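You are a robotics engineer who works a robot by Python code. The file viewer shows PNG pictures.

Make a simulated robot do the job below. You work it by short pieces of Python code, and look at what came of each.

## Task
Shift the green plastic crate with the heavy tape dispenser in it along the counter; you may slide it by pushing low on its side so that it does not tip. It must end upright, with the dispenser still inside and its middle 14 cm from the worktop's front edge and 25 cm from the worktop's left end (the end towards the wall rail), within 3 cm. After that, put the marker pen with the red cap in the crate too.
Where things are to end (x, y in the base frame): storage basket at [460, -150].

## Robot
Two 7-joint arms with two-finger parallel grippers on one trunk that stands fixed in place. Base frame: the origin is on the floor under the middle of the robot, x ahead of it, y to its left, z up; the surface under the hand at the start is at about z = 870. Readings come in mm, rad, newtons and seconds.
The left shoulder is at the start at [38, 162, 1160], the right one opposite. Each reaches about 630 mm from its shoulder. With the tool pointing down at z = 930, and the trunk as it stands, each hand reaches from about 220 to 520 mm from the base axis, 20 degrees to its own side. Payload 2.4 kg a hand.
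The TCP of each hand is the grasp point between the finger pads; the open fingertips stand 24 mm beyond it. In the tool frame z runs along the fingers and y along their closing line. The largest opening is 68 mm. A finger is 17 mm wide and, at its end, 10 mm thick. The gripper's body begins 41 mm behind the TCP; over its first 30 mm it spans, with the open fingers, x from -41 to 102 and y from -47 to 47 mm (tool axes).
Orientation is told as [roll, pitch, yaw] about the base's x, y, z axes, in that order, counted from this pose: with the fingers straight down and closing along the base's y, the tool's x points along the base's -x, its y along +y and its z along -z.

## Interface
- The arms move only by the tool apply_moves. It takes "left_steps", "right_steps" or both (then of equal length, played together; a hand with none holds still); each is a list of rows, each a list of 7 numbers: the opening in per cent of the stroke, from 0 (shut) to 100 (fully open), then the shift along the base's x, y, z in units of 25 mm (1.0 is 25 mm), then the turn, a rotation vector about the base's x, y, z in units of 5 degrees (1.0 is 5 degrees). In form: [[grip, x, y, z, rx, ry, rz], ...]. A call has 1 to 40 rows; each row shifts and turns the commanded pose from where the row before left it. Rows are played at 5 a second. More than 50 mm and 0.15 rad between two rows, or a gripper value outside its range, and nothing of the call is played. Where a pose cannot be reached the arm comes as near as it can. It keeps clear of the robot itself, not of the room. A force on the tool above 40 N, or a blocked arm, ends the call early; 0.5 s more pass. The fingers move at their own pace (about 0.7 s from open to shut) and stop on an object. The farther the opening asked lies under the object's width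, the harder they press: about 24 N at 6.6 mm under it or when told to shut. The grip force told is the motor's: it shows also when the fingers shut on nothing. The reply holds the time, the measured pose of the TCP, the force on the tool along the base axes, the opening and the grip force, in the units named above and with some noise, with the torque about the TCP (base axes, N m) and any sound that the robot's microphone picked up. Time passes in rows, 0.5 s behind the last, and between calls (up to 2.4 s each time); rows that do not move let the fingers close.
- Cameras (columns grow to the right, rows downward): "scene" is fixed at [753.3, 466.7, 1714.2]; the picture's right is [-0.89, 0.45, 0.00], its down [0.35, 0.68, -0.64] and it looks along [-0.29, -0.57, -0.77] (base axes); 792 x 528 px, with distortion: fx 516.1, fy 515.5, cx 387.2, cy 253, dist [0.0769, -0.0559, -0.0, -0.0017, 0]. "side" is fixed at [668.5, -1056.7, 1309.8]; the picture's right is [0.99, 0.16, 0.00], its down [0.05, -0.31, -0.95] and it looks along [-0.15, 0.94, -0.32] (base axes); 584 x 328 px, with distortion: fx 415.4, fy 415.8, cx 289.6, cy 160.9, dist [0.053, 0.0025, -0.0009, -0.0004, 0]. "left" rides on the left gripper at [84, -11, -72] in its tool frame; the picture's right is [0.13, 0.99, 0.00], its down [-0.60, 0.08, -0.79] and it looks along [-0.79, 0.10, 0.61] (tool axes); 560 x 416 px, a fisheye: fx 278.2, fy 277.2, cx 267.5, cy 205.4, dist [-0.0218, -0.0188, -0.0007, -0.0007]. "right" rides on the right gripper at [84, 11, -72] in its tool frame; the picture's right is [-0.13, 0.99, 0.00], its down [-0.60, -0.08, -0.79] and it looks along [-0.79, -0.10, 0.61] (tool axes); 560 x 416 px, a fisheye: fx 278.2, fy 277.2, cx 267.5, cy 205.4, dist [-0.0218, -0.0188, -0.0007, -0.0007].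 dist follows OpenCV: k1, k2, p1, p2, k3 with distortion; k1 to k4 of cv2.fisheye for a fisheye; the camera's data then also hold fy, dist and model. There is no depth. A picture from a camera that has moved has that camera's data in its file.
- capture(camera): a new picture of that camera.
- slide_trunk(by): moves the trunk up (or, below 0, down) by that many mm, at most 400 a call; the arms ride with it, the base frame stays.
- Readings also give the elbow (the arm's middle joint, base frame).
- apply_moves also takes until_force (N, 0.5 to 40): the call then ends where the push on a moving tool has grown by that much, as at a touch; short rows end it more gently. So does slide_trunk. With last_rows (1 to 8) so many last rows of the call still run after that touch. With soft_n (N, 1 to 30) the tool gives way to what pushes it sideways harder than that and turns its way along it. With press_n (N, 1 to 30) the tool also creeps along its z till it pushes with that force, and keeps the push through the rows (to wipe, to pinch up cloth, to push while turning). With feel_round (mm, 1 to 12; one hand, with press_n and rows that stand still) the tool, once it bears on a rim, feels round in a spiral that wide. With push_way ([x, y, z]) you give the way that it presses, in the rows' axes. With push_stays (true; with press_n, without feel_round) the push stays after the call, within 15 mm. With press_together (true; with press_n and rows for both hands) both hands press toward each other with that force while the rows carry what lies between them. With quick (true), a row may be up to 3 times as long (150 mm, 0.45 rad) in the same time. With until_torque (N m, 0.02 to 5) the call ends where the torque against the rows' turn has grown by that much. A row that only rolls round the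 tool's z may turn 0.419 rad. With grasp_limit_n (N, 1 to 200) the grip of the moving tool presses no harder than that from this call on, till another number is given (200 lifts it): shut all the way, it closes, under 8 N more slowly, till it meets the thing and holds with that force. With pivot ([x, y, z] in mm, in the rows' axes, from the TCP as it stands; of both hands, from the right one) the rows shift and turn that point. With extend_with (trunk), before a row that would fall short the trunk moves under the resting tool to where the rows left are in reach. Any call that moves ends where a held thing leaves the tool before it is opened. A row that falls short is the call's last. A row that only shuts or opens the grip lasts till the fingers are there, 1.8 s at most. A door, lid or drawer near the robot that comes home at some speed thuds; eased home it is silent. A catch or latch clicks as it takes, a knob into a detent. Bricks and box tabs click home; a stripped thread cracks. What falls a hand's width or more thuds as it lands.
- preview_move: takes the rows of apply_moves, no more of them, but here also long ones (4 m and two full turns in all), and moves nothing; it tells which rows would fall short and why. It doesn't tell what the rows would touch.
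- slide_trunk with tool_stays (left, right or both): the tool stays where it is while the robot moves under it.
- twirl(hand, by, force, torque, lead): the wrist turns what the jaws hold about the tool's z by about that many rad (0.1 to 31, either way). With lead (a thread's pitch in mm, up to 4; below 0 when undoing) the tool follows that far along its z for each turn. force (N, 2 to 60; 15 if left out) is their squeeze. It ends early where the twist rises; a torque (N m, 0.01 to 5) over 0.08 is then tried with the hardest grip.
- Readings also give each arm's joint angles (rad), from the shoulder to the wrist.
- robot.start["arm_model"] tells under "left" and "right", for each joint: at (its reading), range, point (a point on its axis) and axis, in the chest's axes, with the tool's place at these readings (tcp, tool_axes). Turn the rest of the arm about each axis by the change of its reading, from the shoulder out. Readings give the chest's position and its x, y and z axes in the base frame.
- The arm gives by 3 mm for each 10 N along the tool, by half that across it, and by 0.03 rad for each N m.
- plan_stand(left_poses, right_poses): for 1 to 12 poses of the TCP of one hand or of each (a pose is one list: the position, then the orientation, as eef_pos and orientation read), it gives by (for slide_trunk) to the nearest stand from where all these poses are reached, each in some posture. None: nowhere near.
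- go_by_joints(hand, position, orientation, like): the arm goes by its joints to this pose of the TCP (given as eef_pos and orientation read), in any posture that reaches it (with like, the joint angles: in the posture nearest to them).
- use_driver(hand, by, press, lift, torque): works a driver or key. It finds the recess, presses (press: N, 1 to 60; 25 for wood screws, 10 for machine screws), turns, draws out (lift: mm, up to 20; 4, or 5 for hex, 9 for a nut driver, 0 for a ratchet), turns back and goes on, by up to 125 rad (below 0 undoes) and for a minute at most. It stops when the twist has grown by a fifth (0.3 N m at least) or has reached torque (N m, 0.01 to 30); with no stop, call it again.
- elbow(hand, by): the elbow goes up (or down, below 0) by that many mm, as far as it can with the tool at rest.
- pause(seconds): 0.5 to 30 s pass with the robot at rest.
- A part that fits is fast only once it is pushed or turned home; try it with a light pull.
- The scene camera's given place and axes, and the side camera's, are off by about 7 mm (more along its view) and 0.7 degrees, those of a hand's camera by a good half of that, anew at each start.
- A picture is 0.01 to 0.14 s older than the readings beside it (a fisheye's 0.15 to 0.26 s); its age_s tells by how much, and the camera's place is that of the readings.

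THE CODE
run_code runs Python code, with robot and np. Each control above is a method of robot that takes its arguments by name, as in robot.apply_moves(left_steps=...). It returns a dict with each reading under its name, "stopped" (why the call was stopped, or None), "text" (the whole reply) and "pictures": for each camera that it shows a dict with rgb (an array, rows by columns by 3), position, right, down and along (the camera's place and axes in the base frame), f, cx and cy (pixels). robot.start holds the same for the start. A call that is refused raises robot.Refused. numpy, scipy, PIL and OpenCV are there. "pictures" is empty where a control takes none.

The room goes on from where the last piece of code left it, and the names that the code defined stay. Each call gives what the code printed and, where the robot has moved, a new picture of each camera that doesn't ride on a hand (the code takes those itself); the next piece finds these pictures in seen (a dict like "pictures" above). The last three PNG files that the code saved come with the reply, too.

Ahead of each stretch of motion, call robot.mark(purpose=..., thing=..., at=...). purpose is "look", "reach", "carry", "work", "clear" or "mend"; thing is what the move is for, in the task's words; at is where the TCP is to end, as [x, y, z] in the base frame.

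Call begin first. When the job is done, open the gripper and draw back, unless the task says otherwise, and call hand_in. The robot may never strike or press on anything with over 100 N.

Request:
begin()

```text
The code runs in /workdir/runs/start0.
t: 0.0
left_eef_pos: [324.9, 40.8, 1224.7]
left_orientation: [-0.001, 0.002, 0.0]
left_contact_force: [0.5, 0.7, 0.8]
left_moment: [-0.01, -0.04, -0.03]
left_gripper_width: 67.9
left_grasp_force: 0.0
left_joint angles: [2.194, 0.347, -1.356, 1.421, -1.077, 2.009, -1.899]
left_elbow: [233.3, 219.3, 1289.3]
right_eef_pos: [311.1, -283.2, 1212.3]
right_orientation: [-0.001, 0.001, -0.002]
right_contact_force: [0.1, -0.4, 0.2]
right_moment: [0.01, -0.01, 0.0]
right_gripper_width: 67.7
right_grasp_force: 0.1
right_joint angles: [-0.148, 2.295, 0.538, 1.548, -0.859, 1.768, -2.808]
right_elbow: [97.5, -331.2, 1319.4]
trunk travel left (down, up): [-374.0, 476.0]
chest position: [22.7, -1.5, 1161.6]
chest axes: [[0.9969, 0.0001, -0.0789], [0.0, 1.0, 0.0014], [0.0789, -0.0013, 0.9969]]
at 0 s; pictures: scene, side
```

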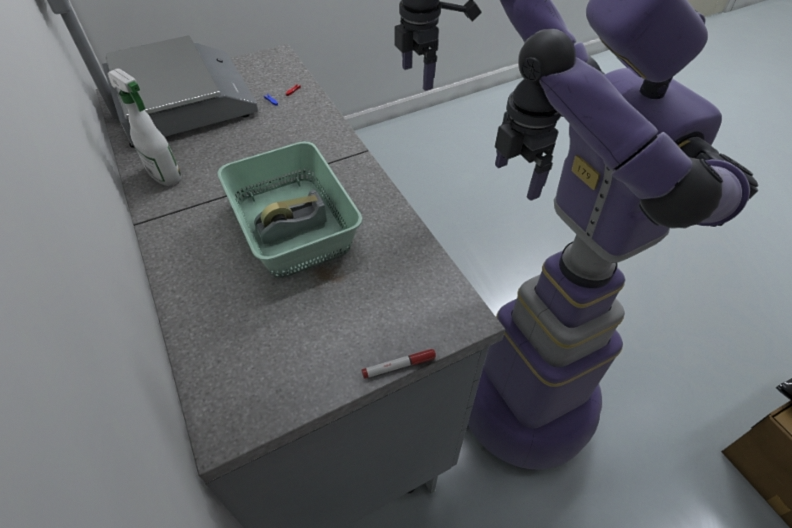

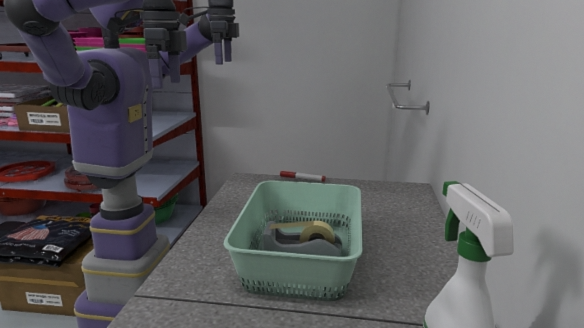

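```python
import numpy as np, cv2
from PIL import Image
print(robot.start.keys())
print(robot.start['arm_model'])
pics={}
for c in ['scene','side','left','right']:
    r=robot.capture(camera=c)
    pics[c]=r['pictures'][c]
    print(c,{k:v for k,v in pics[c].items() if k!='rgb'})
def save(p,name,s=2,box=None):
    im=Image.fromarray(p['rgb'] if isinstance(p,dict) else p)
    if box: im=im.crop(box)
    im=im.resize((int(im.width*s),int(im.height*s)),Image.BICUBIC)
    im.save(name)
save(pics['scene'],'scene.png',2)
save(pics['left'],'left.png',2)
save(pics['right'],'right.png',2)
```

```text
dict_keys(['stopped', 'text', 't', 'left_eef_pos', 'left_orientation', 'left_contact_force', 'left_moment', 'left_gripper_width', 'left_grasp_force', 'left_joint angles', 'left_elbow', 'right_eef_pos', 'right_orientation', 'right_contact_force', 'right_moment', 'right_gripper_width', 'right_grasp_force', 'right_joint angles', 'right_elbow', 'trunk travel left (down, up)', 'chest position', 'chest axes', 'pictures', 'arm_model'])
{'left': {'at': [2.19405, 0.34802, -1.35525, 1.42035, -1.07669, 2.00922, -1.89892], 'range': [[-1.15192, 2.96706], [-0.40143, 2.56563], [-2.56563, 2.56563], [0.03491, 2.51327], [-2.86234, 2.86234], [-2.00713, 2.00713], [-3.00197, 3.00197]], 'point': [[15.0, 102.7, -0.1], [15.0, 163.8, -0.2], [69.6, 188.3, 39.4], [200.8, 221.5, 141.5], [238.0, 173.5, 186.0], [276.5, 44.9, 253.3], [281.0, 44.8, 198.5]], 'axis': [[-0.0001, -1.0, 0.0013], [-0.5872, 0.0012, 0.8094], [-0.7609, -0.3417, -0.5516], [0.6327, -0.2021, -0.7476], [-0.2565, 0.8562, -0.4485], [0.9433, 0.3228, 0.0768], [-0.0818, 0.0018, 0.9967]], 'slides': [False, False, False, False, False, False, False], 'tcp': [290.1, 44.6, 87.9], 'tool_axes': [[-0.9967, -0.0006, -0.0817], [-0.0004, 1.0, -0.0019], [0.0818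, -0.0018, -0.9967]]}, 'right': {'at': [-0.148, 2.29528, 0.53739, 1.54828, -0.85835, 1.76732, -2.80754], 'range': [[-1.15192, 2.96706], [-0.40143, 2.56563], [-2.56563, 2.56563], [0.03491, 2.51327], [-2.86234, 2.86234], [-2.00713, 2.00713], [-3.00197, 3.00197]], 'point': [[15.0, -99.5, 0.2], [14.9, -160.7, 0.3], [21.8, -214.3, 47.4], [61.4, -330.7, 164.1], [127.4, -327.7, 200.3], [263.6, -279.3, 240.9], [268.1, -279.4, 186.1]], 'axis': [[-0.0001, -1.0, 0.0013], [-0.9897, 0.0003, 0.1432], [0.0949, -0.7479, 0.657], [-0.4143, 0.5704, 0.7092], [0.9071, 0.3225, 0.2706], [-0.3271, 0.9445, -0.0291], [0.0828, -0.002, -0.9966]], 'slides': [False, False, False, False, False, False, False], 'tcp': [277.3, -279.6, 75.5], 'tool_axes': [[-0.9966, -0.0006, -0.0828], [-0.0004, 1.0, -0.002], [0.0828, -0.002, -0.9966]]}}
scene {'position': array([ 753.3,  466.7, 1714.2]), 'right': array([-0.8919,  0.4523,  0.    ]), 'down': array([ 0.3462,  0.6827, -0.6435]), 'along': array([-0.2911, -0.5739, -0.7654]), 'f': 516.1, 'cx': 387.2, 'cy': 253.0, 'fy': 515.5, 'dist': array([ 0.0769, -0.0559, -0.    , -0.0017,  0.    ]), 'model': 'radial', 'age_s': 0.124}
side {'position': array([  668.5, -1056.7,  1309.8]), 'right': array([0.9867, 0.1622, 0.    ]), 'down': array([ 0.0515, -0.313 , -0.9484]), 'along': array([-0.1539,  0.9358, -0.3172]), 'f': 415.4, 'cx': 289.6, 'cy': 160.9, 'fy': 415.8, 'dist': array([ 0.053 ,  0.0025, -0.0009, -0.0004,  0.    ]), 'model': 'radial', 'age_s': 0.11}
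left {'position': array([ 239.6,   30.6, 1296.1]), 'right': array([-0.1298,  0.9915,  0.002 ]), 'down': array([0.6055, 0.0777, 0.792 ]), 'along': array([ 0.7852,  0.104 , -0.6105]), 'f': 278.2, 'cx': 267.5, 'cy': 205.4, 'fy': 277.2, 'dist': array([-0.0218, -0.0188, -0.0007, -0.0007]), 'model': 'fisheye', 'age_s': 0.177}
right {'position': array([ 226.9, -272. , 1284.6]), 'right': array([1.286e-01, 9.917e-01, 1.000e-04]), 'down': array([ 0.6049, -0.0786,  0.7924]), 'along': array([ 0.7858, -0.1018, -0.6099]), 'f': 278.2, 'cx': 267.5, 'cy': 205.4, 'fy': 277.2, 'dist': array([-0.0218, -0.0188, -0.0007, -0.0007]), 'model': 'fisheye', 'age_s': 0.227}
at 0 s; pictures: scene.png, left.png, right.png
```

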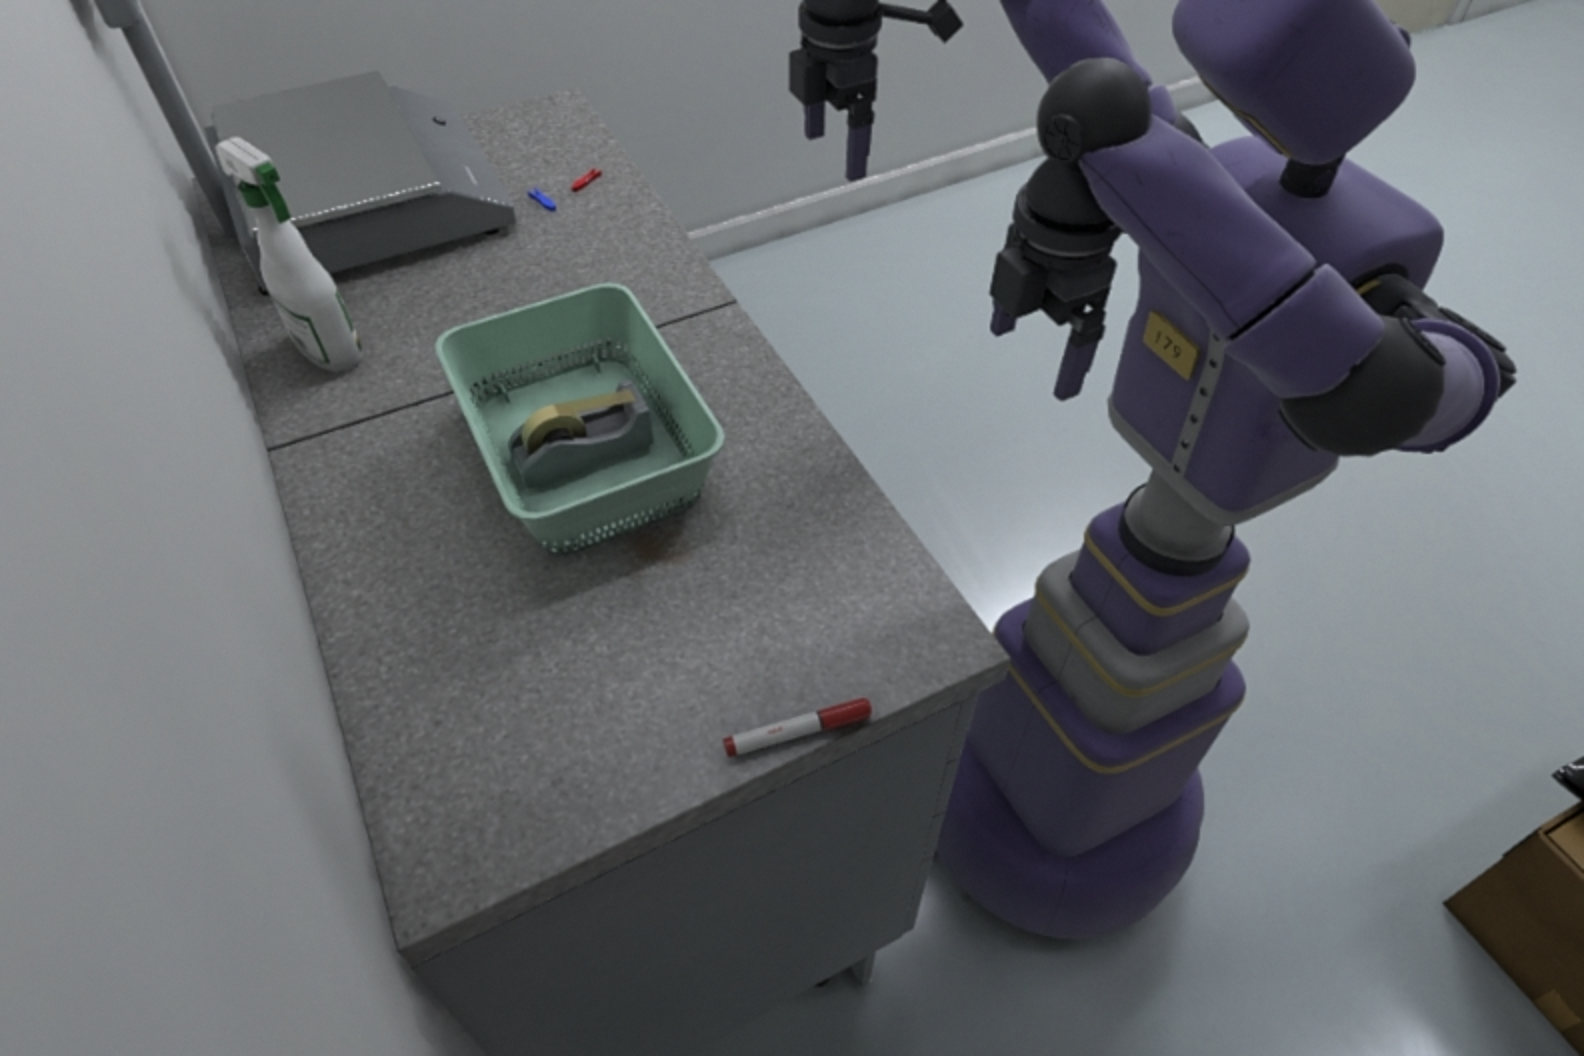

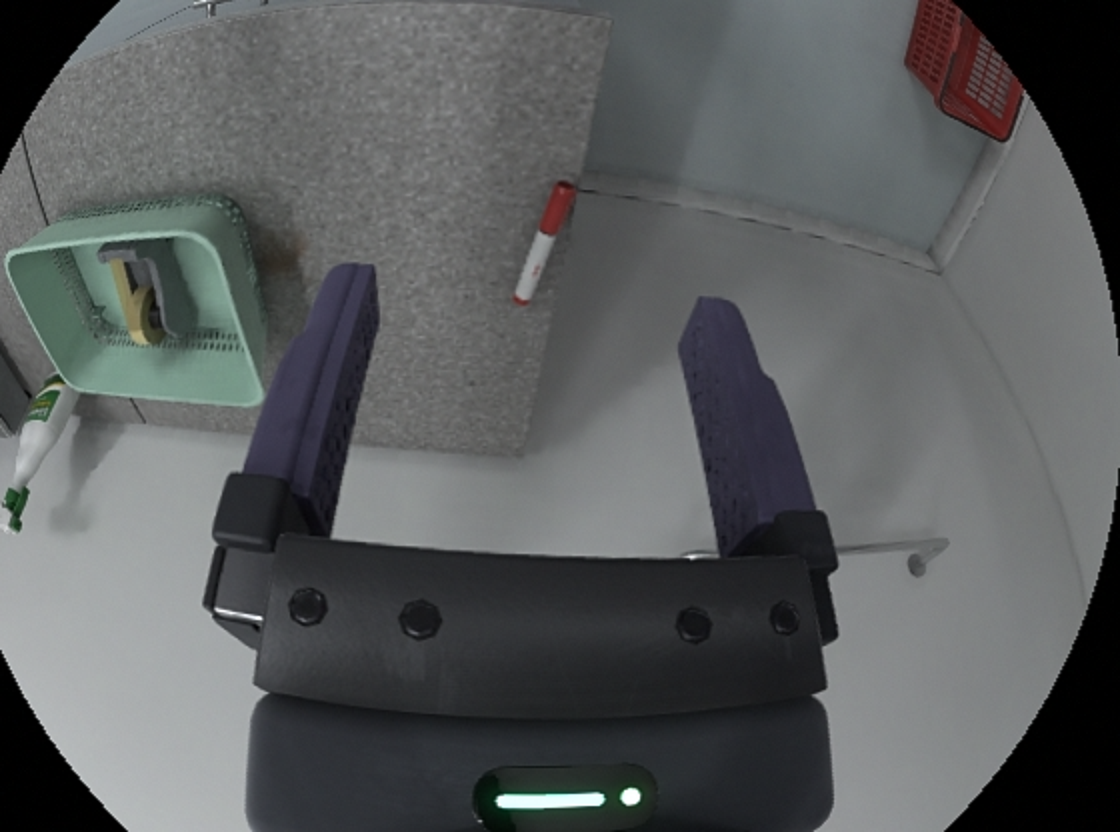

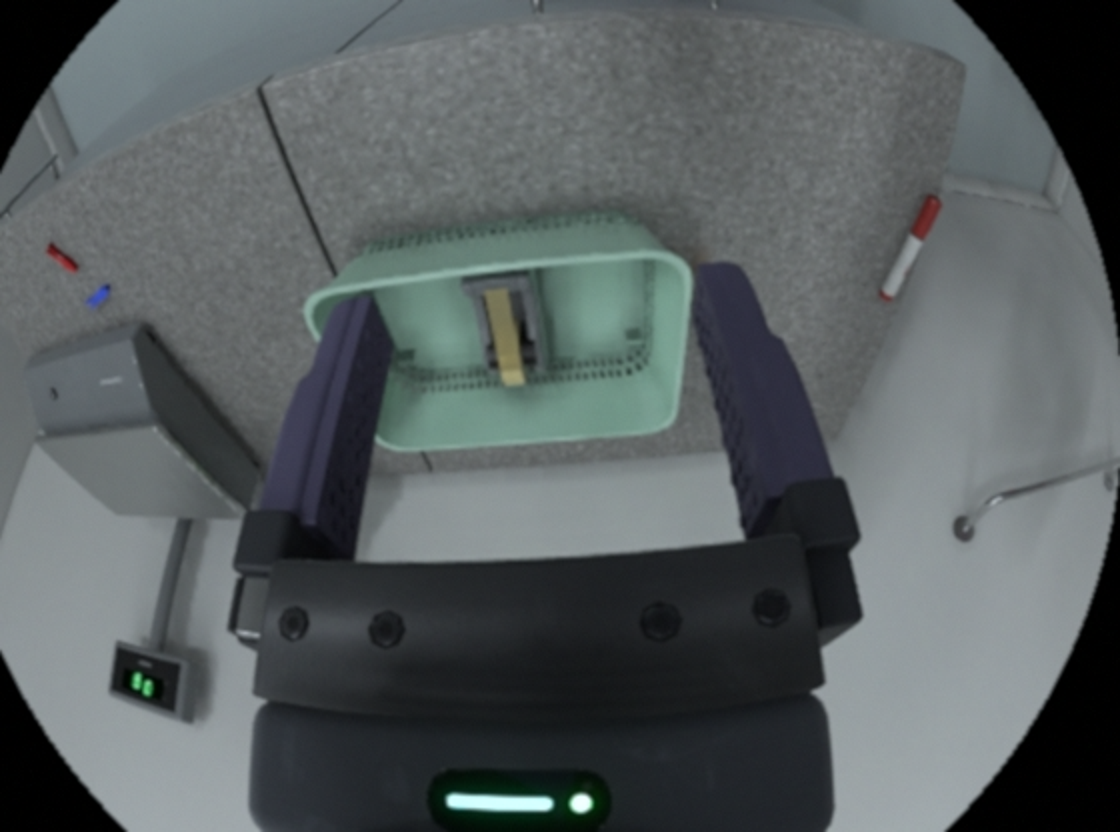

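```python
def K(p): return np.array([[p['f'],0,p['cx']],[0,p['fy'],p['cy']],[0,0,1.]])
def Rm(p): return np.array([p['right'],p['down'],p['along']])
def ray(p,uv):
    uv=np.array(uv,float).reshape(1,1,2)
    if p['model']=='fisheye':
        n=cv2.fisheye.undistortPoints(uv,K(p),np.array(p['dist'],float).reshape(4,1))[0,0]
    else:
        n=cv2.undistortPoints(uv,K(p),np.array(p['dist'],float))[0,0]
    d=Rm(p).T@np.array([n[0],n[1],1.]); return np.array(p['position'],float),d/np.linalg.norm(d)
def onz(p,uv,z):
    o,d=ray(p,uv); return o+d*(z-o[2])/d[2]
def proj(p,X):
    X=np.atleast_2d(np.array(X,float)); c=(X-p['position'])@Rm(p).T
    if p['model']=='fisheye':
        r=np.hypot(c[:,0],c[:,1]); th=np.arctan2(r,c[:,2]); k=p['dist']
        td=th*(1+k[0]*th**2+k[1]*th**4+k[2]*th**6+k[3]*th**8)
        return np.stack([p['f']*td*c[:,0]/np.maximum(r,1e-9)+p['cx'],p['fy']*td*c[:,1]/np.maximum(r,1e-9)+p['cy']],1)
    uv,_=cv2.projectPoints(c.reshape(-1,1,3),np.zeros(3),np.zeros(3),K(p),np.array(p['dist'],float))
    return uv.reshape(-1,2)
def tri(obs):
    A=np.zeros((3,3));b=np.zeros(3);rs=[]
    for p,uv in obs:
        o,d=ray(p,uv);M=np.eye(3)-np.outer(d,d);A+=M;b+=M@o;rs.append((o,M))
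    X=np.linalg.solve(A,b)
    return X.round(1),[round(float(np.linalg.norm(M@(X-o))),1) for o,M in rs]
def zoom(p,name,box,s,step=10):
    a=p['rgb'] if isinstance(p,dict) else p
    im=np.array(Image.fromarray(a).crop(box).resize(((box[2]-box[0])*s,(box[3]-box[1])*s),Image.BICUBIC))
    for x in range((box[0]//step+1)*step,box[2],step):
        X=int((x-box[0]+.5)*s); cv2.line(im,(X,0),(X,8),(255,255,0),1)
        if x%(2*step)==0: cv2.putText(im,str(x),(X-12,20),0,.4,(255,255,0),1)
    for y in range((box[1]//step+1)*step,box[3],step):
        Y=int((y-box[1]+.5)*s); cv2.line(im,(0,Y),(8,Y),(255,255,0),1)
        if y%(2*step)==0: cv2.putText(im,str(y),(10,Y+4),0,.4,(255,255,0),1)
    Image.fromarray(im).save(name)
S,D,L,R=[pics[c] for c in ['scene','side','left','right']]
h=lambda u,v:((u-.5)/2,(v-.5)/2)
print('front-left corner',tri([(S,h(1008,657)),(L,h(612,17)),(R,h(965,65))]))
print('back-left corner',tri([(S,h(399,950)),(L,h(522,456))]))
print('seam front',tri([(S,h(735,302)),(R,h(260,88))]))
print('marker cap end',tri([(S,h(870,708)),(L,h(566,183)),(R,h(935,198)),(D,(280,173.5))]))
print('marker tail',tri([(S,h(726,747)),(L,h(520,304)),(R,h(885,298)),(D,(325,179))]))
for uv in [(1008,657),(399,950),(735,302),(270,449),(578,91)]: print(uv,onz(S,h(*uv),870))
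zoom(S,'a.png',(200,125,380,295),6)
zoom(D,'b.png',(200,160,400,310),6)
zoom(R,'c.png',(140,90,360,240),5)
```

```text
front-left corner (array([314.4,  98.7, 865.6]), [2.6, 2.0, 2.1])
back-left corner (array([895.5,  99.6, 866.9]), [1.7, 1.7])
seam front (array([ 314.5, -513.9,  853. ]), [0.4, 0.4])
marker cap end (array([460.4,  87.5, 878.9]), [6.9, 2.1, 2.5, 9.3])
marker tail (array([595.8,  64.3, 880.9]), [5.5, 5.4, 2.3, 8.2])
(1008, 657) [319.44591934 100.1477291  870.        ]
(399, 950) [894.24721142 102.63611595 870.        ]
(735, 302) [ 323.04503409 -494.07371171  870.        ]
(270, 449) [ 890.56959833 -491.64281716  870.        ]
(578, 91) [  320.54746565 -1074.86111927   870.        ]
at 0 s; pictures: a.png, b.png, c.png
```

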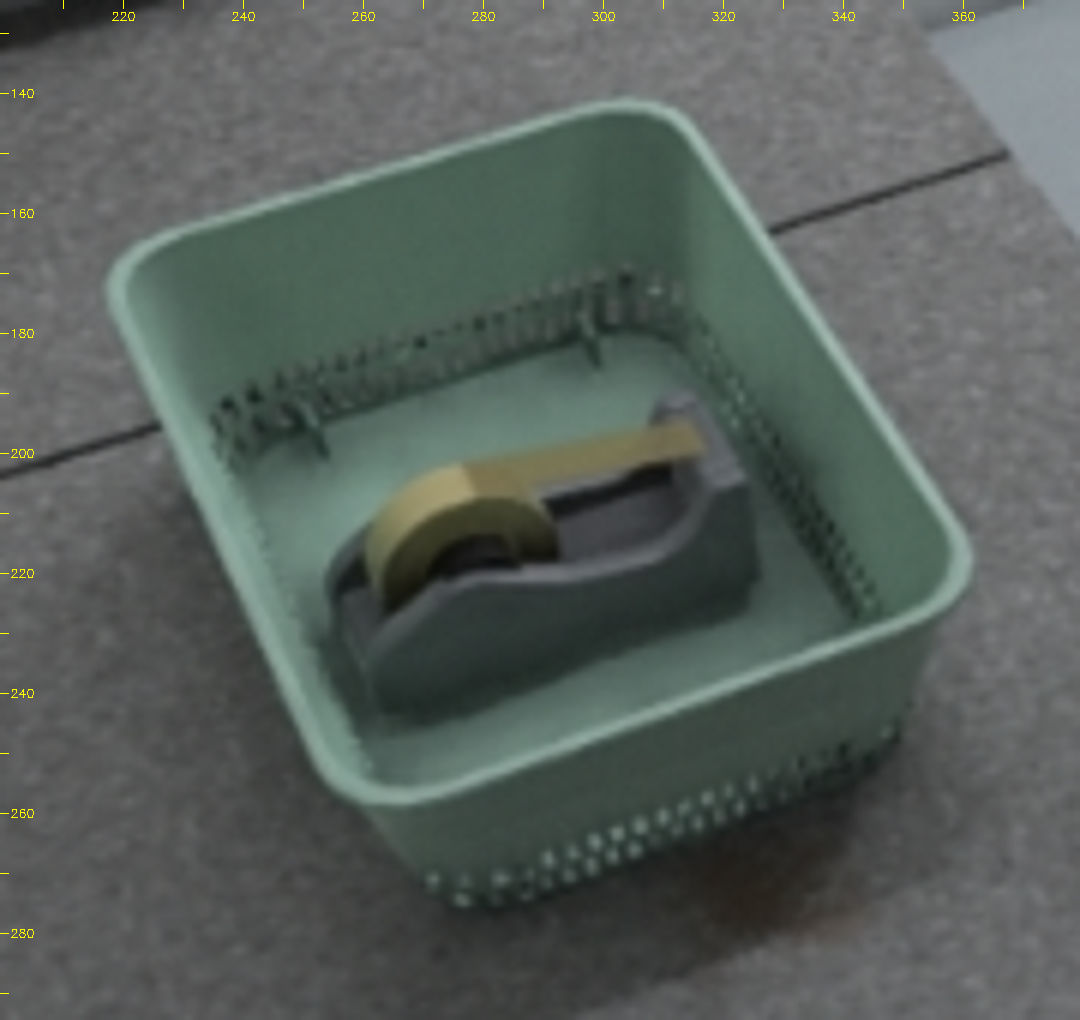

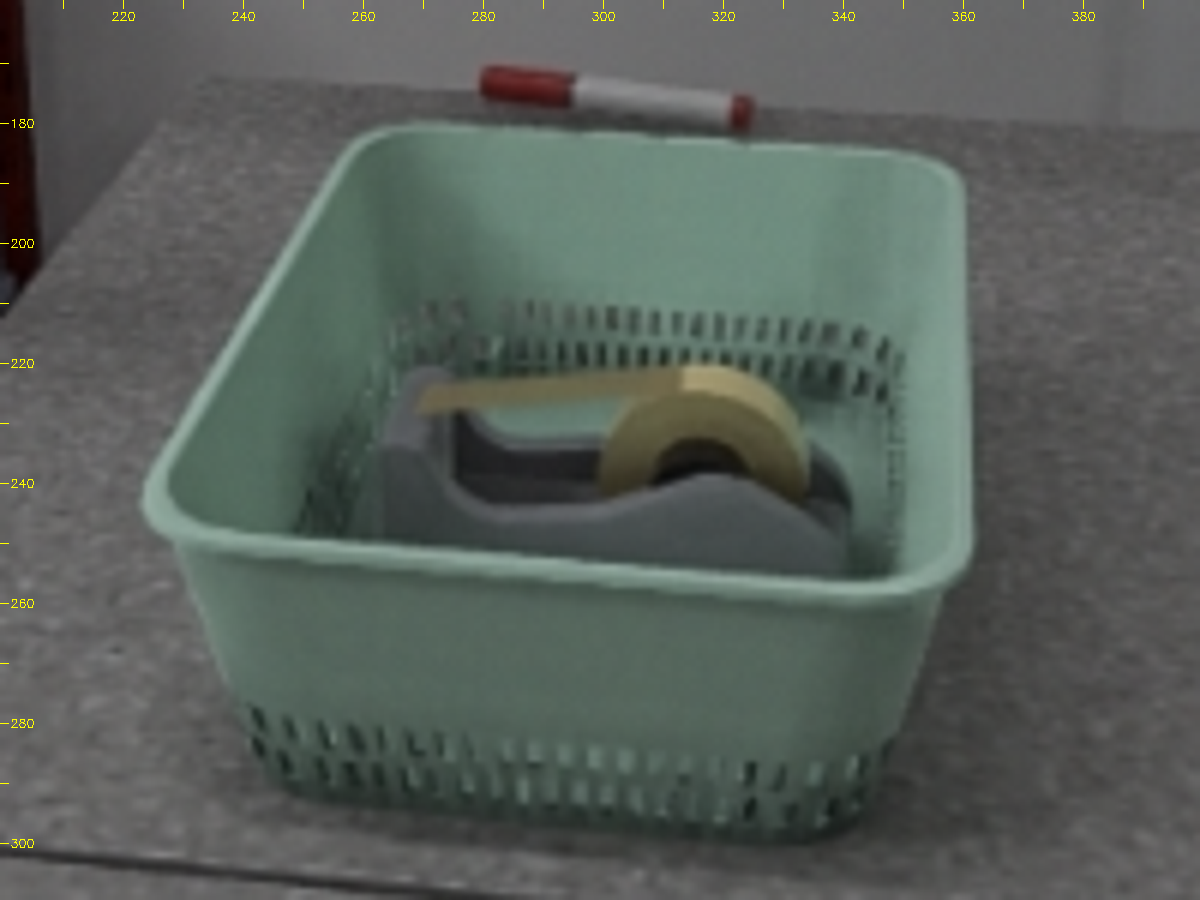

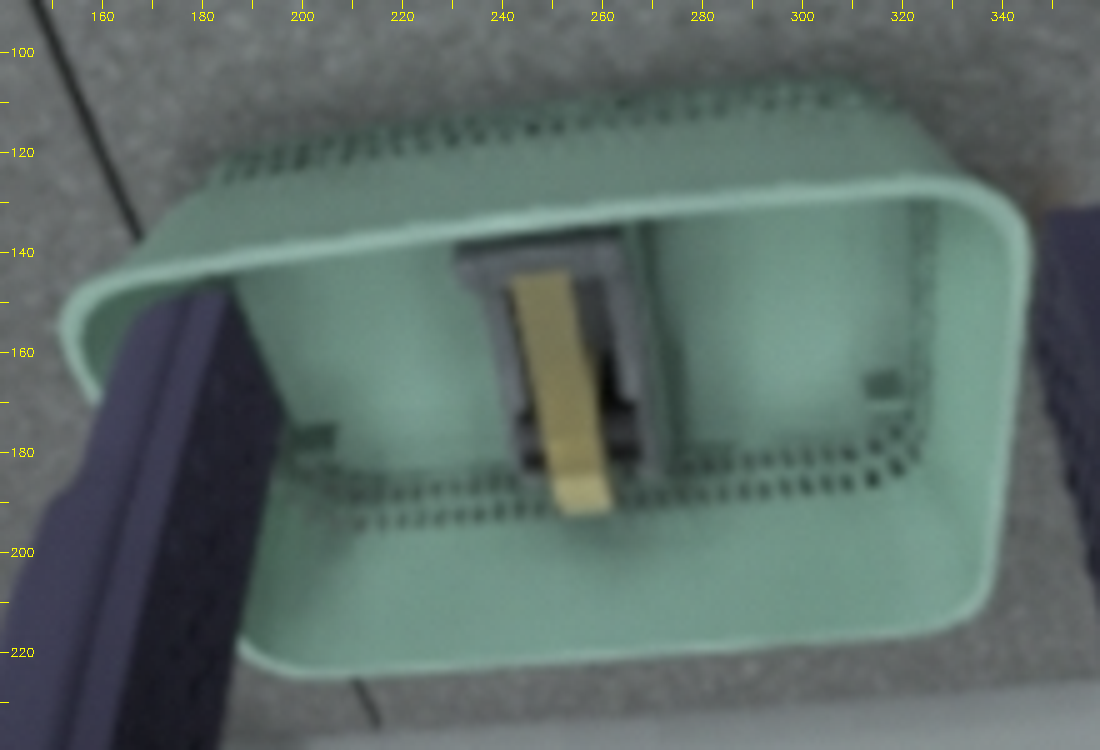

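```python
from scipy.optimize import least_squares
from scipy.spatial.transform import Rotation as Rot
def z2(pts,box,s): return [((u+.5)/s-.5+box[0],(v+.5)/s-.5+box[1]) for u,v in pts]
rimS=z2([(118,290),(140,252),(200,228),(350,182),(500,135),(600,107),(660,110),(695,138),(780,262),(870,398),(945,512),(962,560),(935,605),(850,638),(700,695),(550,752),(430,793),(370,793),(325,755),(260,615),(190,465),(135,345)],(200,125),6)
rimD=z2([(155,495),(175,530),(230,542),(400,556),(600,574),(800,591),(890,594),(945,572),(962,520),(961,400),(959,280),(957,190),(920,158),(800,148),(600,137),(430,128),(365,143),(320,213),(250,330),(190,430)],(200,160),6)
rimR=z2([(68,325),(90,290),(150,270),(300,245),(500,220),(700,200),(880,186),(960,188),(1010,215),(1024,270),(1012,420),(995,570),(960,622),(800,643),(500,666),(320,676),(260,665),(90,390)],(140,90),5)
rimL=[h(*x) for x in [(8,263),(20,251),(100,240),(180,233),(210,243),(230,290),(260,390),(245,404),(160,399),(85,392),(60,372),(25,315)]]
def sdf(P,c,yaw,a,b,r):
    q=(P[:,:2]-c)@np.array([[np.cos(yaw),-np.sin(yaw)],[np.sin(yaw),np.cos(yaw)]])
    d=np.abs(q)-np.array([a-r,b-r])
    return np.linalg.norm(np.maximum(d,0),axis=1)+np.minimum(d.max(1),0)-r
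def res(x,sets):
    return np.concatenate([sdf(np.array([onz(p,u,x[6]) for u in uv]),x[:2],*x[2:6]) for p,uv in sets])
sets=[(S,rimS),(D,rimD),(R,rimR),(L,rimL)]
f=least_squares(res,[580,-340,0,110,140,30,970],args=(sets,));print(f.x.round(3),np.std(f.fun))
for s in sets:
    g=least_squares(lambda x:res(np.r_[x,f.x[6]],[s]),f.x[:6]);print(g.x.round(3),np.std(g.fun))
print('foot S',[onz(S,u,870).round() for u in z2([(470,908),(520,905),(700,838),(880,765)],(200,125),6)])
print('foot D',[onz(D,u,870).round() for u in z2([(285,795),(400,810),(600,828),(800,842),(865,825)],(200,160),6)])
print('foot R',[onz(R,u,870).round() for u in z2([(235,152),(400,122),(600,95),(830,78)],(140,90),5)])
for p,a,b in [(S,h(870,708),h(726,747)),(L,h(566,183),h(520,304)),(R,h(935,198),h(885,298))]: print(onz(p,a,879),onz(p,b,879))
print('bottle',onz(S,h(335,355),870), 'scale corner',onz(S,h(512,232),870),onz(S,h(265,295),870))
zoom(L,'a.png',(220,70,330,170),8)
zoom(S,'b.png',(345,325,465,395),9)
zoom(S,'c.png',(250,70,320,120),12)
```

```text
[ 5.78050e+02 -3.39832e+02  2.00000e-03  1.10885e+02  1.51666e+02
  2.84250e+01  9.65164e+02] 4.672018922095261
[ 5.81368e+02 -3.33454e+02  5.00000e-03  1.09899e+02  1.48336e+02
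  3.07750e+01] 0.6477030452307465
[ 5.72867e+02 -3.40366e+02  1.00000e-02  1.10046e+02  1.53169e+02
  2.77650e+01] 0.3968936726266596
[ 5.77290e+02 -3.43282e+02 -5.00000e-03  1.12166e+02  1.53360e+02
  3.17670e+01] 0.6267221646377369
[ 5.82640e+02 -3.46000e+02  2.10000e-02  1.13219e+02  1.56457e+02
  4.34580e+01] 2.031247882552909
foot S [array([ 660., -213.,  870.]), array([ 644., -206.,  870.]), array([ 579., -206.,  870.]), array([ 509., -208.,  870.])]
foot D [array([ 498., -469.,  870.]), array([ 532., -471.,  870.]), array([ 589., -470.,  870.]), array([ 645., -467.,  870.]), array([ 662., -456.,  870.])]
foot R [array([ 487., -455.,  870.]), array([ 486., -391.,  870.]), array([ 485., -319.,  870.]), array([ 487., -239.,  870.])]
[466.73128774  92.30005559 879.        ] [599.28939355  68.09803454 879.        ]
[462.23001346  86.24262121 879.        ] [604.47307802  63.68122893 879.        ]
[462.85074902  86.75784916 879.        ] [597.44602589  63.06163784 879.        ]
bottle [ 794.94670674 -616.7230965   870.        ] scale corner [ 529.90621502 -762.93604022  870.        ] [ 847.99822095 -768.85320018  870.        ]
at 0 s; pictures: a.png, b.png, c.png
```

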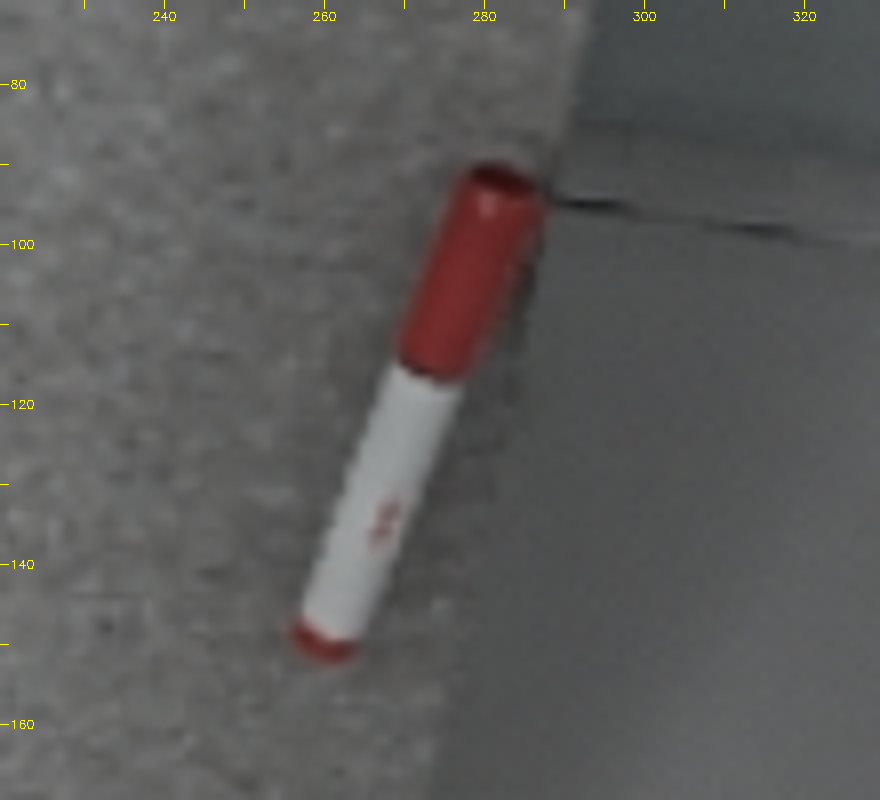

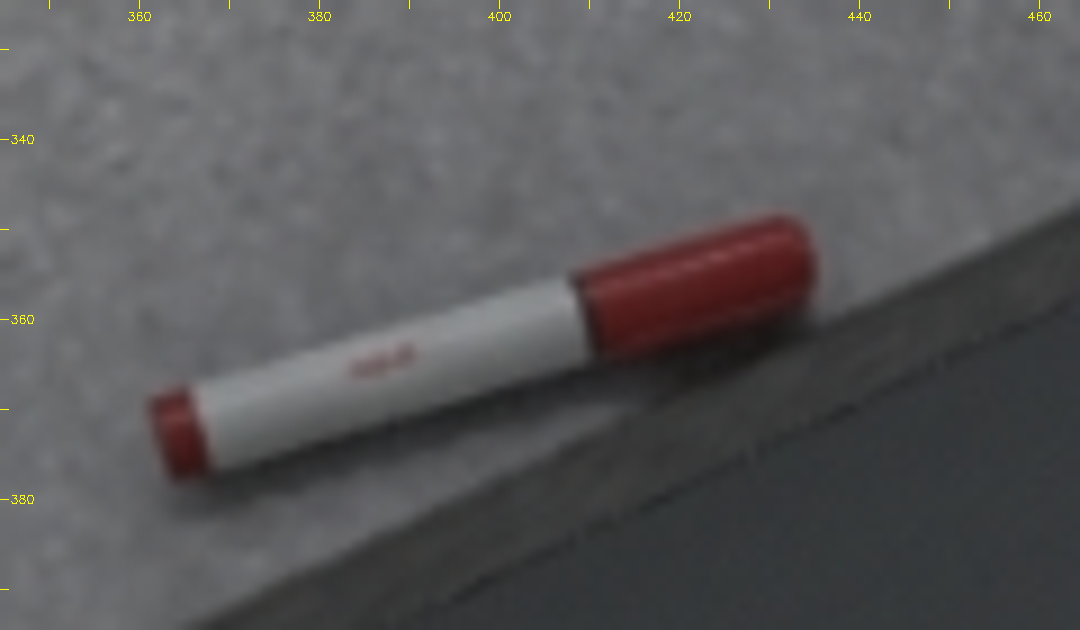

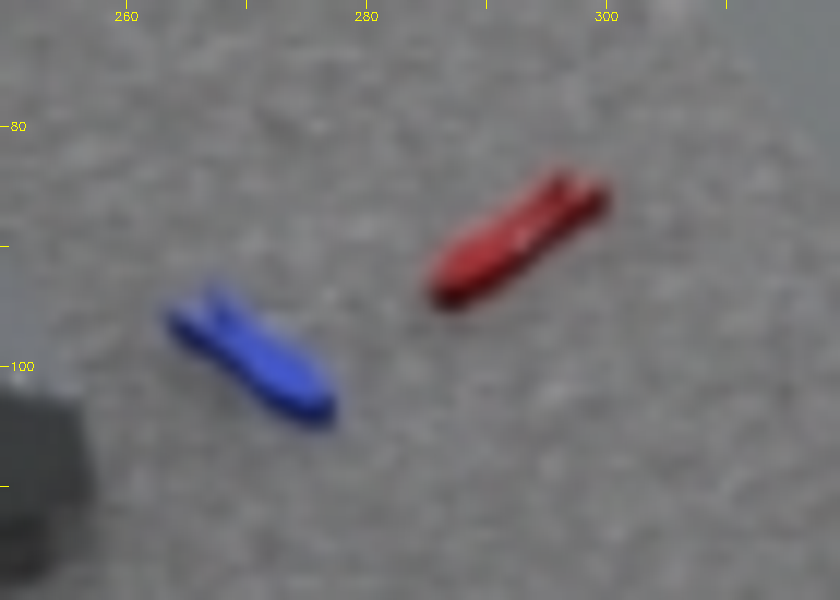

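```python
R0=np.diag([-1.,1,-1])
def ori2R(o): return Rot.from_euler('xyz',o).as_matrix()@R0
def R2ori(M): return Rot.from_matrix(M@R0.T).as_euler('xyz')
def ps(hand,poses):
    try:
        r=robot.plan_stand(**{hand+'_poses':[list(map(float,p)) for p in poses]}); return r['text']
    except robot.Refused as e: return 'REF '+str(e)
for p in [[578,-500,915,0,0,0],[578,-490,905,0.5,0,0],[578,-490,905,0.5,-0.5,0],[578,-490,905,0,-0.9,0],[700,-340,915,0,0,0],[700,-150,915,0,0,0],[690,-150,915,0,0.4,0],[660,-490,915,0,0,0],[490,-280,915,0,0,1.57]]:
    print(p,ps('right',[p]))
for p in [[530,75,892,0,0,-0.17],[700,-150,915,0,0,0],[460,-60,915,0,0,0]]:
    print(p,ps('left',[p]))
```

```text
[578, -500, 915, 0, 0, 0] by: None
[578, -490, 905, 0.5, 0, 0] by: None
[578, -490, 905, 0.5, -0.5, 0] by: None
[578, -490, 905, 0, -0.9, 0] by: None
[700, -340, 915, 0, 0, 0] by: None
[700, -150, 915, 0, 0, 0] by: None
[690, -150, 915, 0, 0.4, 0] by: None
[660, -490, 915, 0, 0, 0] by: None
[490, -280, 915, 0, 0, 1.57] by: None
[530, 75, 892, 0, 0, -0.17] by: None
[700, -150, 915, 0, 0, 0] by: None
[460, -60, 915, 0, 0, 0] by: None
at 0 s; pictures: scene, side
```

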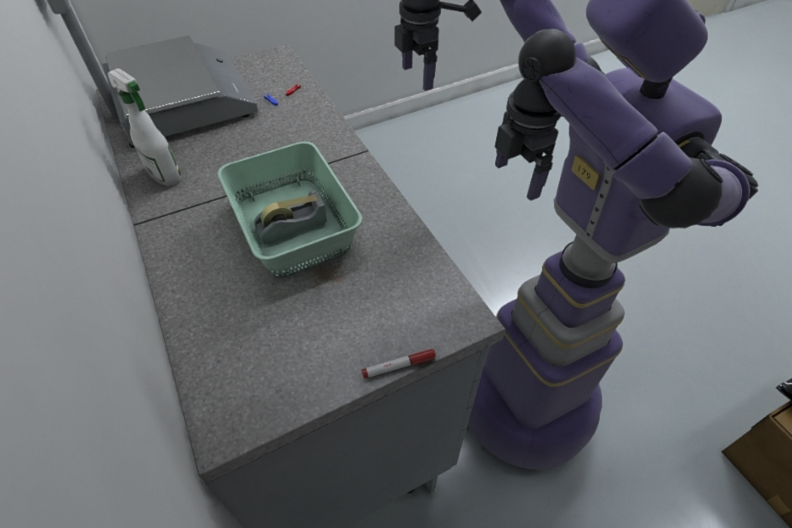

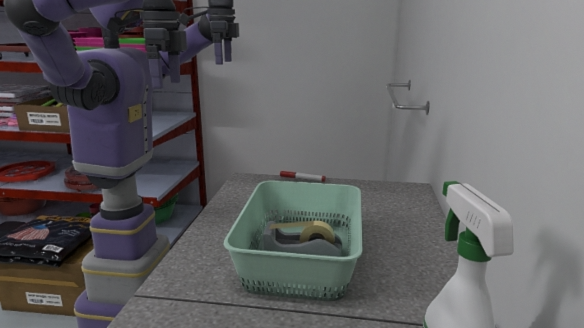

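```python
for p in [[400,-200,930,0,0,0],[450,-200,930,0,0,0],[480,-200,930,0,0,0],[500,-200,930,0,0,0],[520,-200,930,0,0,0],[560,-162,930,0,0,0],[470,-340,960,0,0,0],[470,-340,960,0,-.5,0],[600,-162,930,0,-1.0,0],[640,-162,930,0,-1.4,0],[680,-162,930,0,-1.4,0],[550,-480,900,0,-1.3,-.5],[520,-480,900,0,-1.0,-.5]]:
    print(p,ps('right',[p]))
for p in [[530,75,892,0,-.3,-0.17],[530,75,892,0,-.5,-0.17],[530,75,892,0,-.7,-0.17]]:
    print(p,ps('left',[p]))
st=robot.start
def row_to(p0,M0,p1,M1,g):
    return [g,*((np.array(p1)-p0)/25),*(np.degrees(Rot.from_matrix(M1@M0.T).as_rotvec())/5)]
for p in [[550,-480,900,0,-1.3,-.5],[470,-340,960,0,-.5,0],[700,-162,930,0,0,0]]:
    r=robot.preview_move(right_steps=[row_to(np.array(st['right_eef_pos']),ori2R(st['right_orientation']),p[:3],ori2R(p[3:]),100)])
    print(r)
```

```text
[400, -200, 930, 0, 0, 0] by: 0.0
[450, -200, 930, 0, 0, 0] by: -100.0
[480, -200, 930, 0, 0, 0] by: -100.0
[500, -200, 930, 0, 0, 0] by: None
[520, -200, 930, 0, 0, 0] by: None
[560, -162, 930, 0, 0, 0] by: None
[470, -340, 960, 0, 0, 0] by: None
[470, -340, 960, 0, -0.5, 0] by: -100.0
[600, -162, 930, 0, -1.0, 0] by: -200.0
[640, -162, 930, 0, -1.4, 0] by: -300.0
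[680, -162, 930, 0, -1.4, 0] by: -300.0
[550, -480, 900, 0, -1.3, -0.5] by: -300.0
[520, -480, 900, 0, -1.0, -0.5] by: -200.0
[530, 75, 892, 0, -0.3, -0.17] by: -200.0
[530, 75, 892, 0, -0.5, -0.17] by: -200.0
[530, 75, 892, 0, -0.7, -0.17] by: -200.0
{'stopped': None, 'text': 'right hand would fall short: row 1 (row 1: joint 1, 5 at its end (1 is at the shoulder); short by 97.0 mm and 0.314 rad; the last pose is in reach with the trunk moved by -150.0 mm; with extend_with the robot looks for a place from which the rows are in reach)', 'right hand would fall short': 'row 1 (row 1: joint 1, 5 at its end (1 is at the shoulder); short by 97.0 mm and 0.314 rad; the last pose is in reach with the trunk moved by -150.0 mm; with extend_with the robot looks for a place from which the rows are in reach)', 'pictures': {}}
{'stopped': None, 'text': 'every row is in reach', 'every row is in reach': '', 'pictures': {}}
{'stopped': None, 'text': 'right hand would fall short: row 1 (row 1: joint 1, 2 at its end (1 is at the shoulder); short by 307.0 mm and 0.0 rad; no clear posture reaches the last pose from here; with extend_with the robot looks for a place from which the rows are in reach)', 'right hand would fall short': 'row 1 (row 1: joint 1, 2 at its end (1 is at the shoulder); short by 307.0 mm and 0.0 rad; no clear posture reaches the last pose from here; with extend_with the robot looks for a place from which the rows are in reach)', 'pictures': {}}
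at 0 s; pictures: scene, side
```

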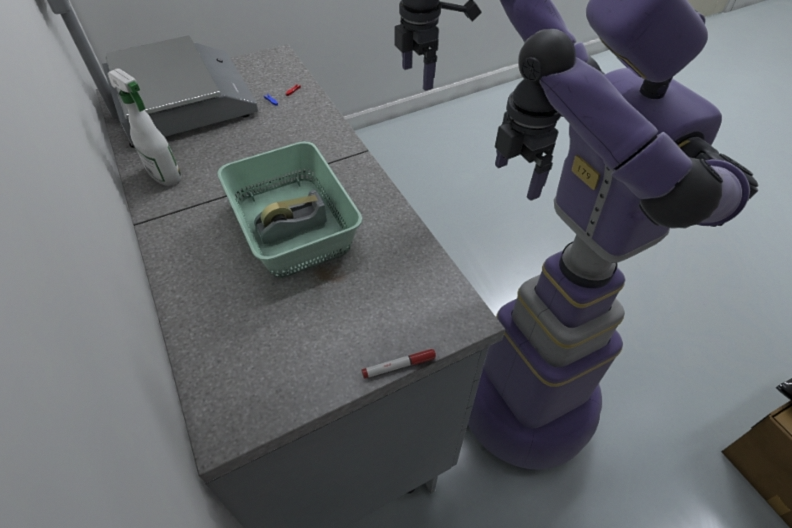

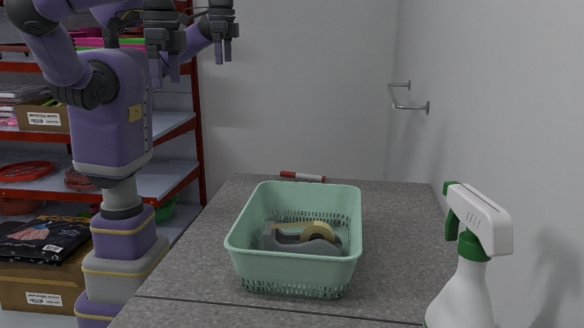

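```python
import time,re
t0=time.time()
def pv(hand,p,st=st):
    r=robot.preview_move(**{hand+'_steps':[row_to(np.array(st[hand+'_eef_pos']),ori2R(st[hand+'_orientation']),p[:3],ori2R(p[3:]),100)]})
    return r['text']
for x in [470,485,500,515,530,545]:
    print(x,pv('right',[x,-220,934,0,0,0]))
for p in [[525,76,897,0,0,-.17],[525,76,897,0,-.1,-.17],[525,76,897,0,-.2,-.17],[465,-63,900,0,0,0],[465,-63,900,0,-.1,0],[465,-63,900,0,-.2,0]]:
    print(p,ps('left',[p]),pv('left',p))
print(time.time()-t0)
```

```text
470 right hand would fall short: row 1 (row 1: joint 1, 2 at its end (1 is at the shoulder); short by 43.0 mm and 0.0 rad; another posture of the arm reaches the last pose; with extend_with the robot looks for a place from which the rows are in reach)
485 right hand would fall short: row 1 (row 1: joint 1, 2 at its end (1 is at the shoulder); short by 59.0 mm and 0.0 rad; another posture of the arm reaches the last pose; with extend_with the robot looks for a place from which the rows are in reach)
500 right hand would fall short: row 1 (row 1: joint 1, 2 at its end (1 is at the shoulder); short by 75.0 mm and 0.0 rad; the last pose is in reach with the trunk moved by -50.0 mm; with extend_with the robot looks for a place from which the rows are in reach)
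515 right hand would fall short: row 1 (row 1: joint 1, 2 at its end (1 is at the shoulder); short by 92.0 mm and 0.0 rad; no clear posture reaches the last pose from here; it does with the tool turned by [0.0, -0.524, 0.0] rad about the base axes; with extend_with the robot looks for a place from which the rows are in reach)
530 right hand would fall short: row 1 (row 1: joint 1, 2 at its end (1 is at the shoulder); short by 109.0 mm and 0.0 rad; no clear posture reaches the last pose from here; it does with the tool turned by [0.0, -0.524, 0.0] rad about the base axes; with extend_with the robot looks for a place from which the rows are in reach)
545 right hand would fall short: row 1 (row 1: joint 1, 2 at its end (1 is at the shoulder); short by 125.0 mm and 0.0 rad; no clear posture reaches the last pose from here; with extend_with the robot looks for a place from which the rows are in reach)
[525, 76, 897, 0, 0, -0.17] by: None left hand would fall short: row 1 (row 1: the arm is stretched; short by 61.0 mm and 0.017 rad; no clear posture reaches the last pose from here; it does with the tool turned by [-0.087, -0.524, 0.0] rad about the base axes; with extend_with the robot looks for a place from which the rows are in reach)
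[525, 76, 897, 0, -0.1, -0.17] by: None left hand would fall short: row 1 (row 1: the arm is stretched; short by 37.0 mm and 0.017 rad; the last pose is in reach with the trunk moved by -100.0 mm; with extend_with the robot looks for a place from which the rows are in reach)
[525, 76, 897, 0, -0.2, -0.17] by: None left hand would fall short: row 1 (row 1: the arm is stretched; short by 11.0 mm and 0.0 rad; the last pose is in reach with the trunk moved by -50.0 mm; with extend_with the robot looks for a place from which the rows are in reach)
[465, -63, 900, 0, 0, 0] by: None left hand would fall short: row 1 (row 1: the arm is stretched; short by 42.0 mm and 0.0 rad; the last pose is in reach with the trunk moved by -150.0 mm; with extend_with the robot looks for a place from which the rows are in reach)
[465, -63, 900, 0, -0.1, 0] by: None left hand would fall short: row 1 (row 1: joint 2 at its end (1 is at the shoulder); short by 19.0 mm and 0.0 rad; the last pose is in reach with the trunk moved by -50.0 mm; with extend_with the robot looks for a place from which the rows are in reach)
[465, -63, 900, 0, -0.2, 0] by: -200.0 every row is in reach
4.737088918685913
at 0 s; pictures: scene, side
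```

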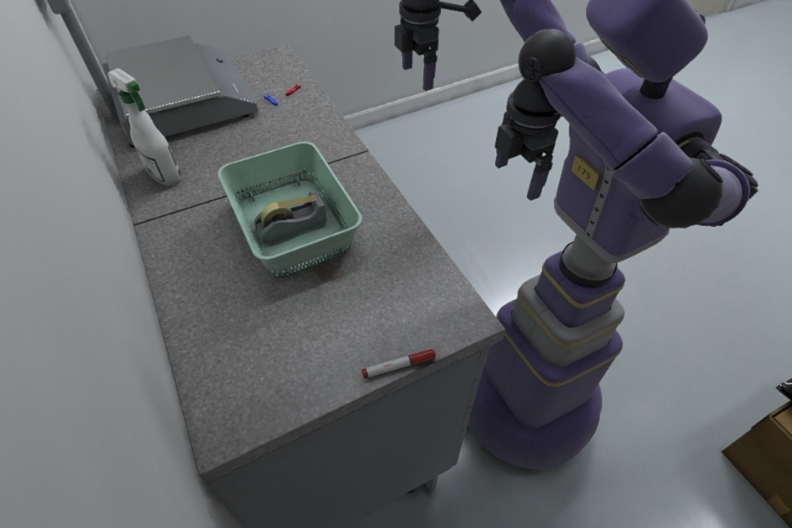

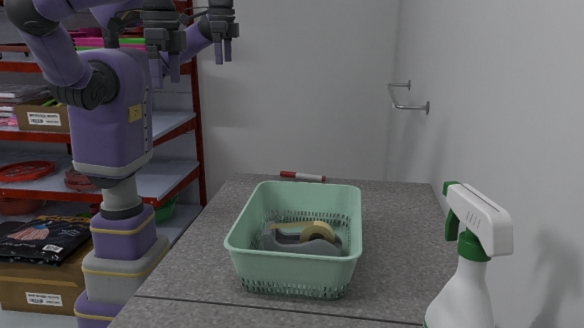

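```python
def avg(c,n=6):
    ps_=[robot.capture(camera=c)['pictures'][c] for _ in range(n)]
    p=dict(ps_[-1]); p['rgb']=np.mean([q['rgb'] for q in ps_],0).astype(np.uint8)
    for k in ['position','right','down','along']: p[k]=np.mean([q[k] for q in ps_],0)
    return p
S,D,L,R=[avg(c) for c in ['scene','side','left','right']]
def br(p,g=0.6): return (255*(p['rgb']/255.)**g).astype(np.uint8)
zoom(br(S),'a.png',(380,0,580,210),5)
zoom(br(D),'b.png',(90,0,260,100),7)
zoom(br(D,.8),'c.png',(90,150,470,328),4)
```

```text
at 0 s; pictures: a.png, b.png, c.png
```

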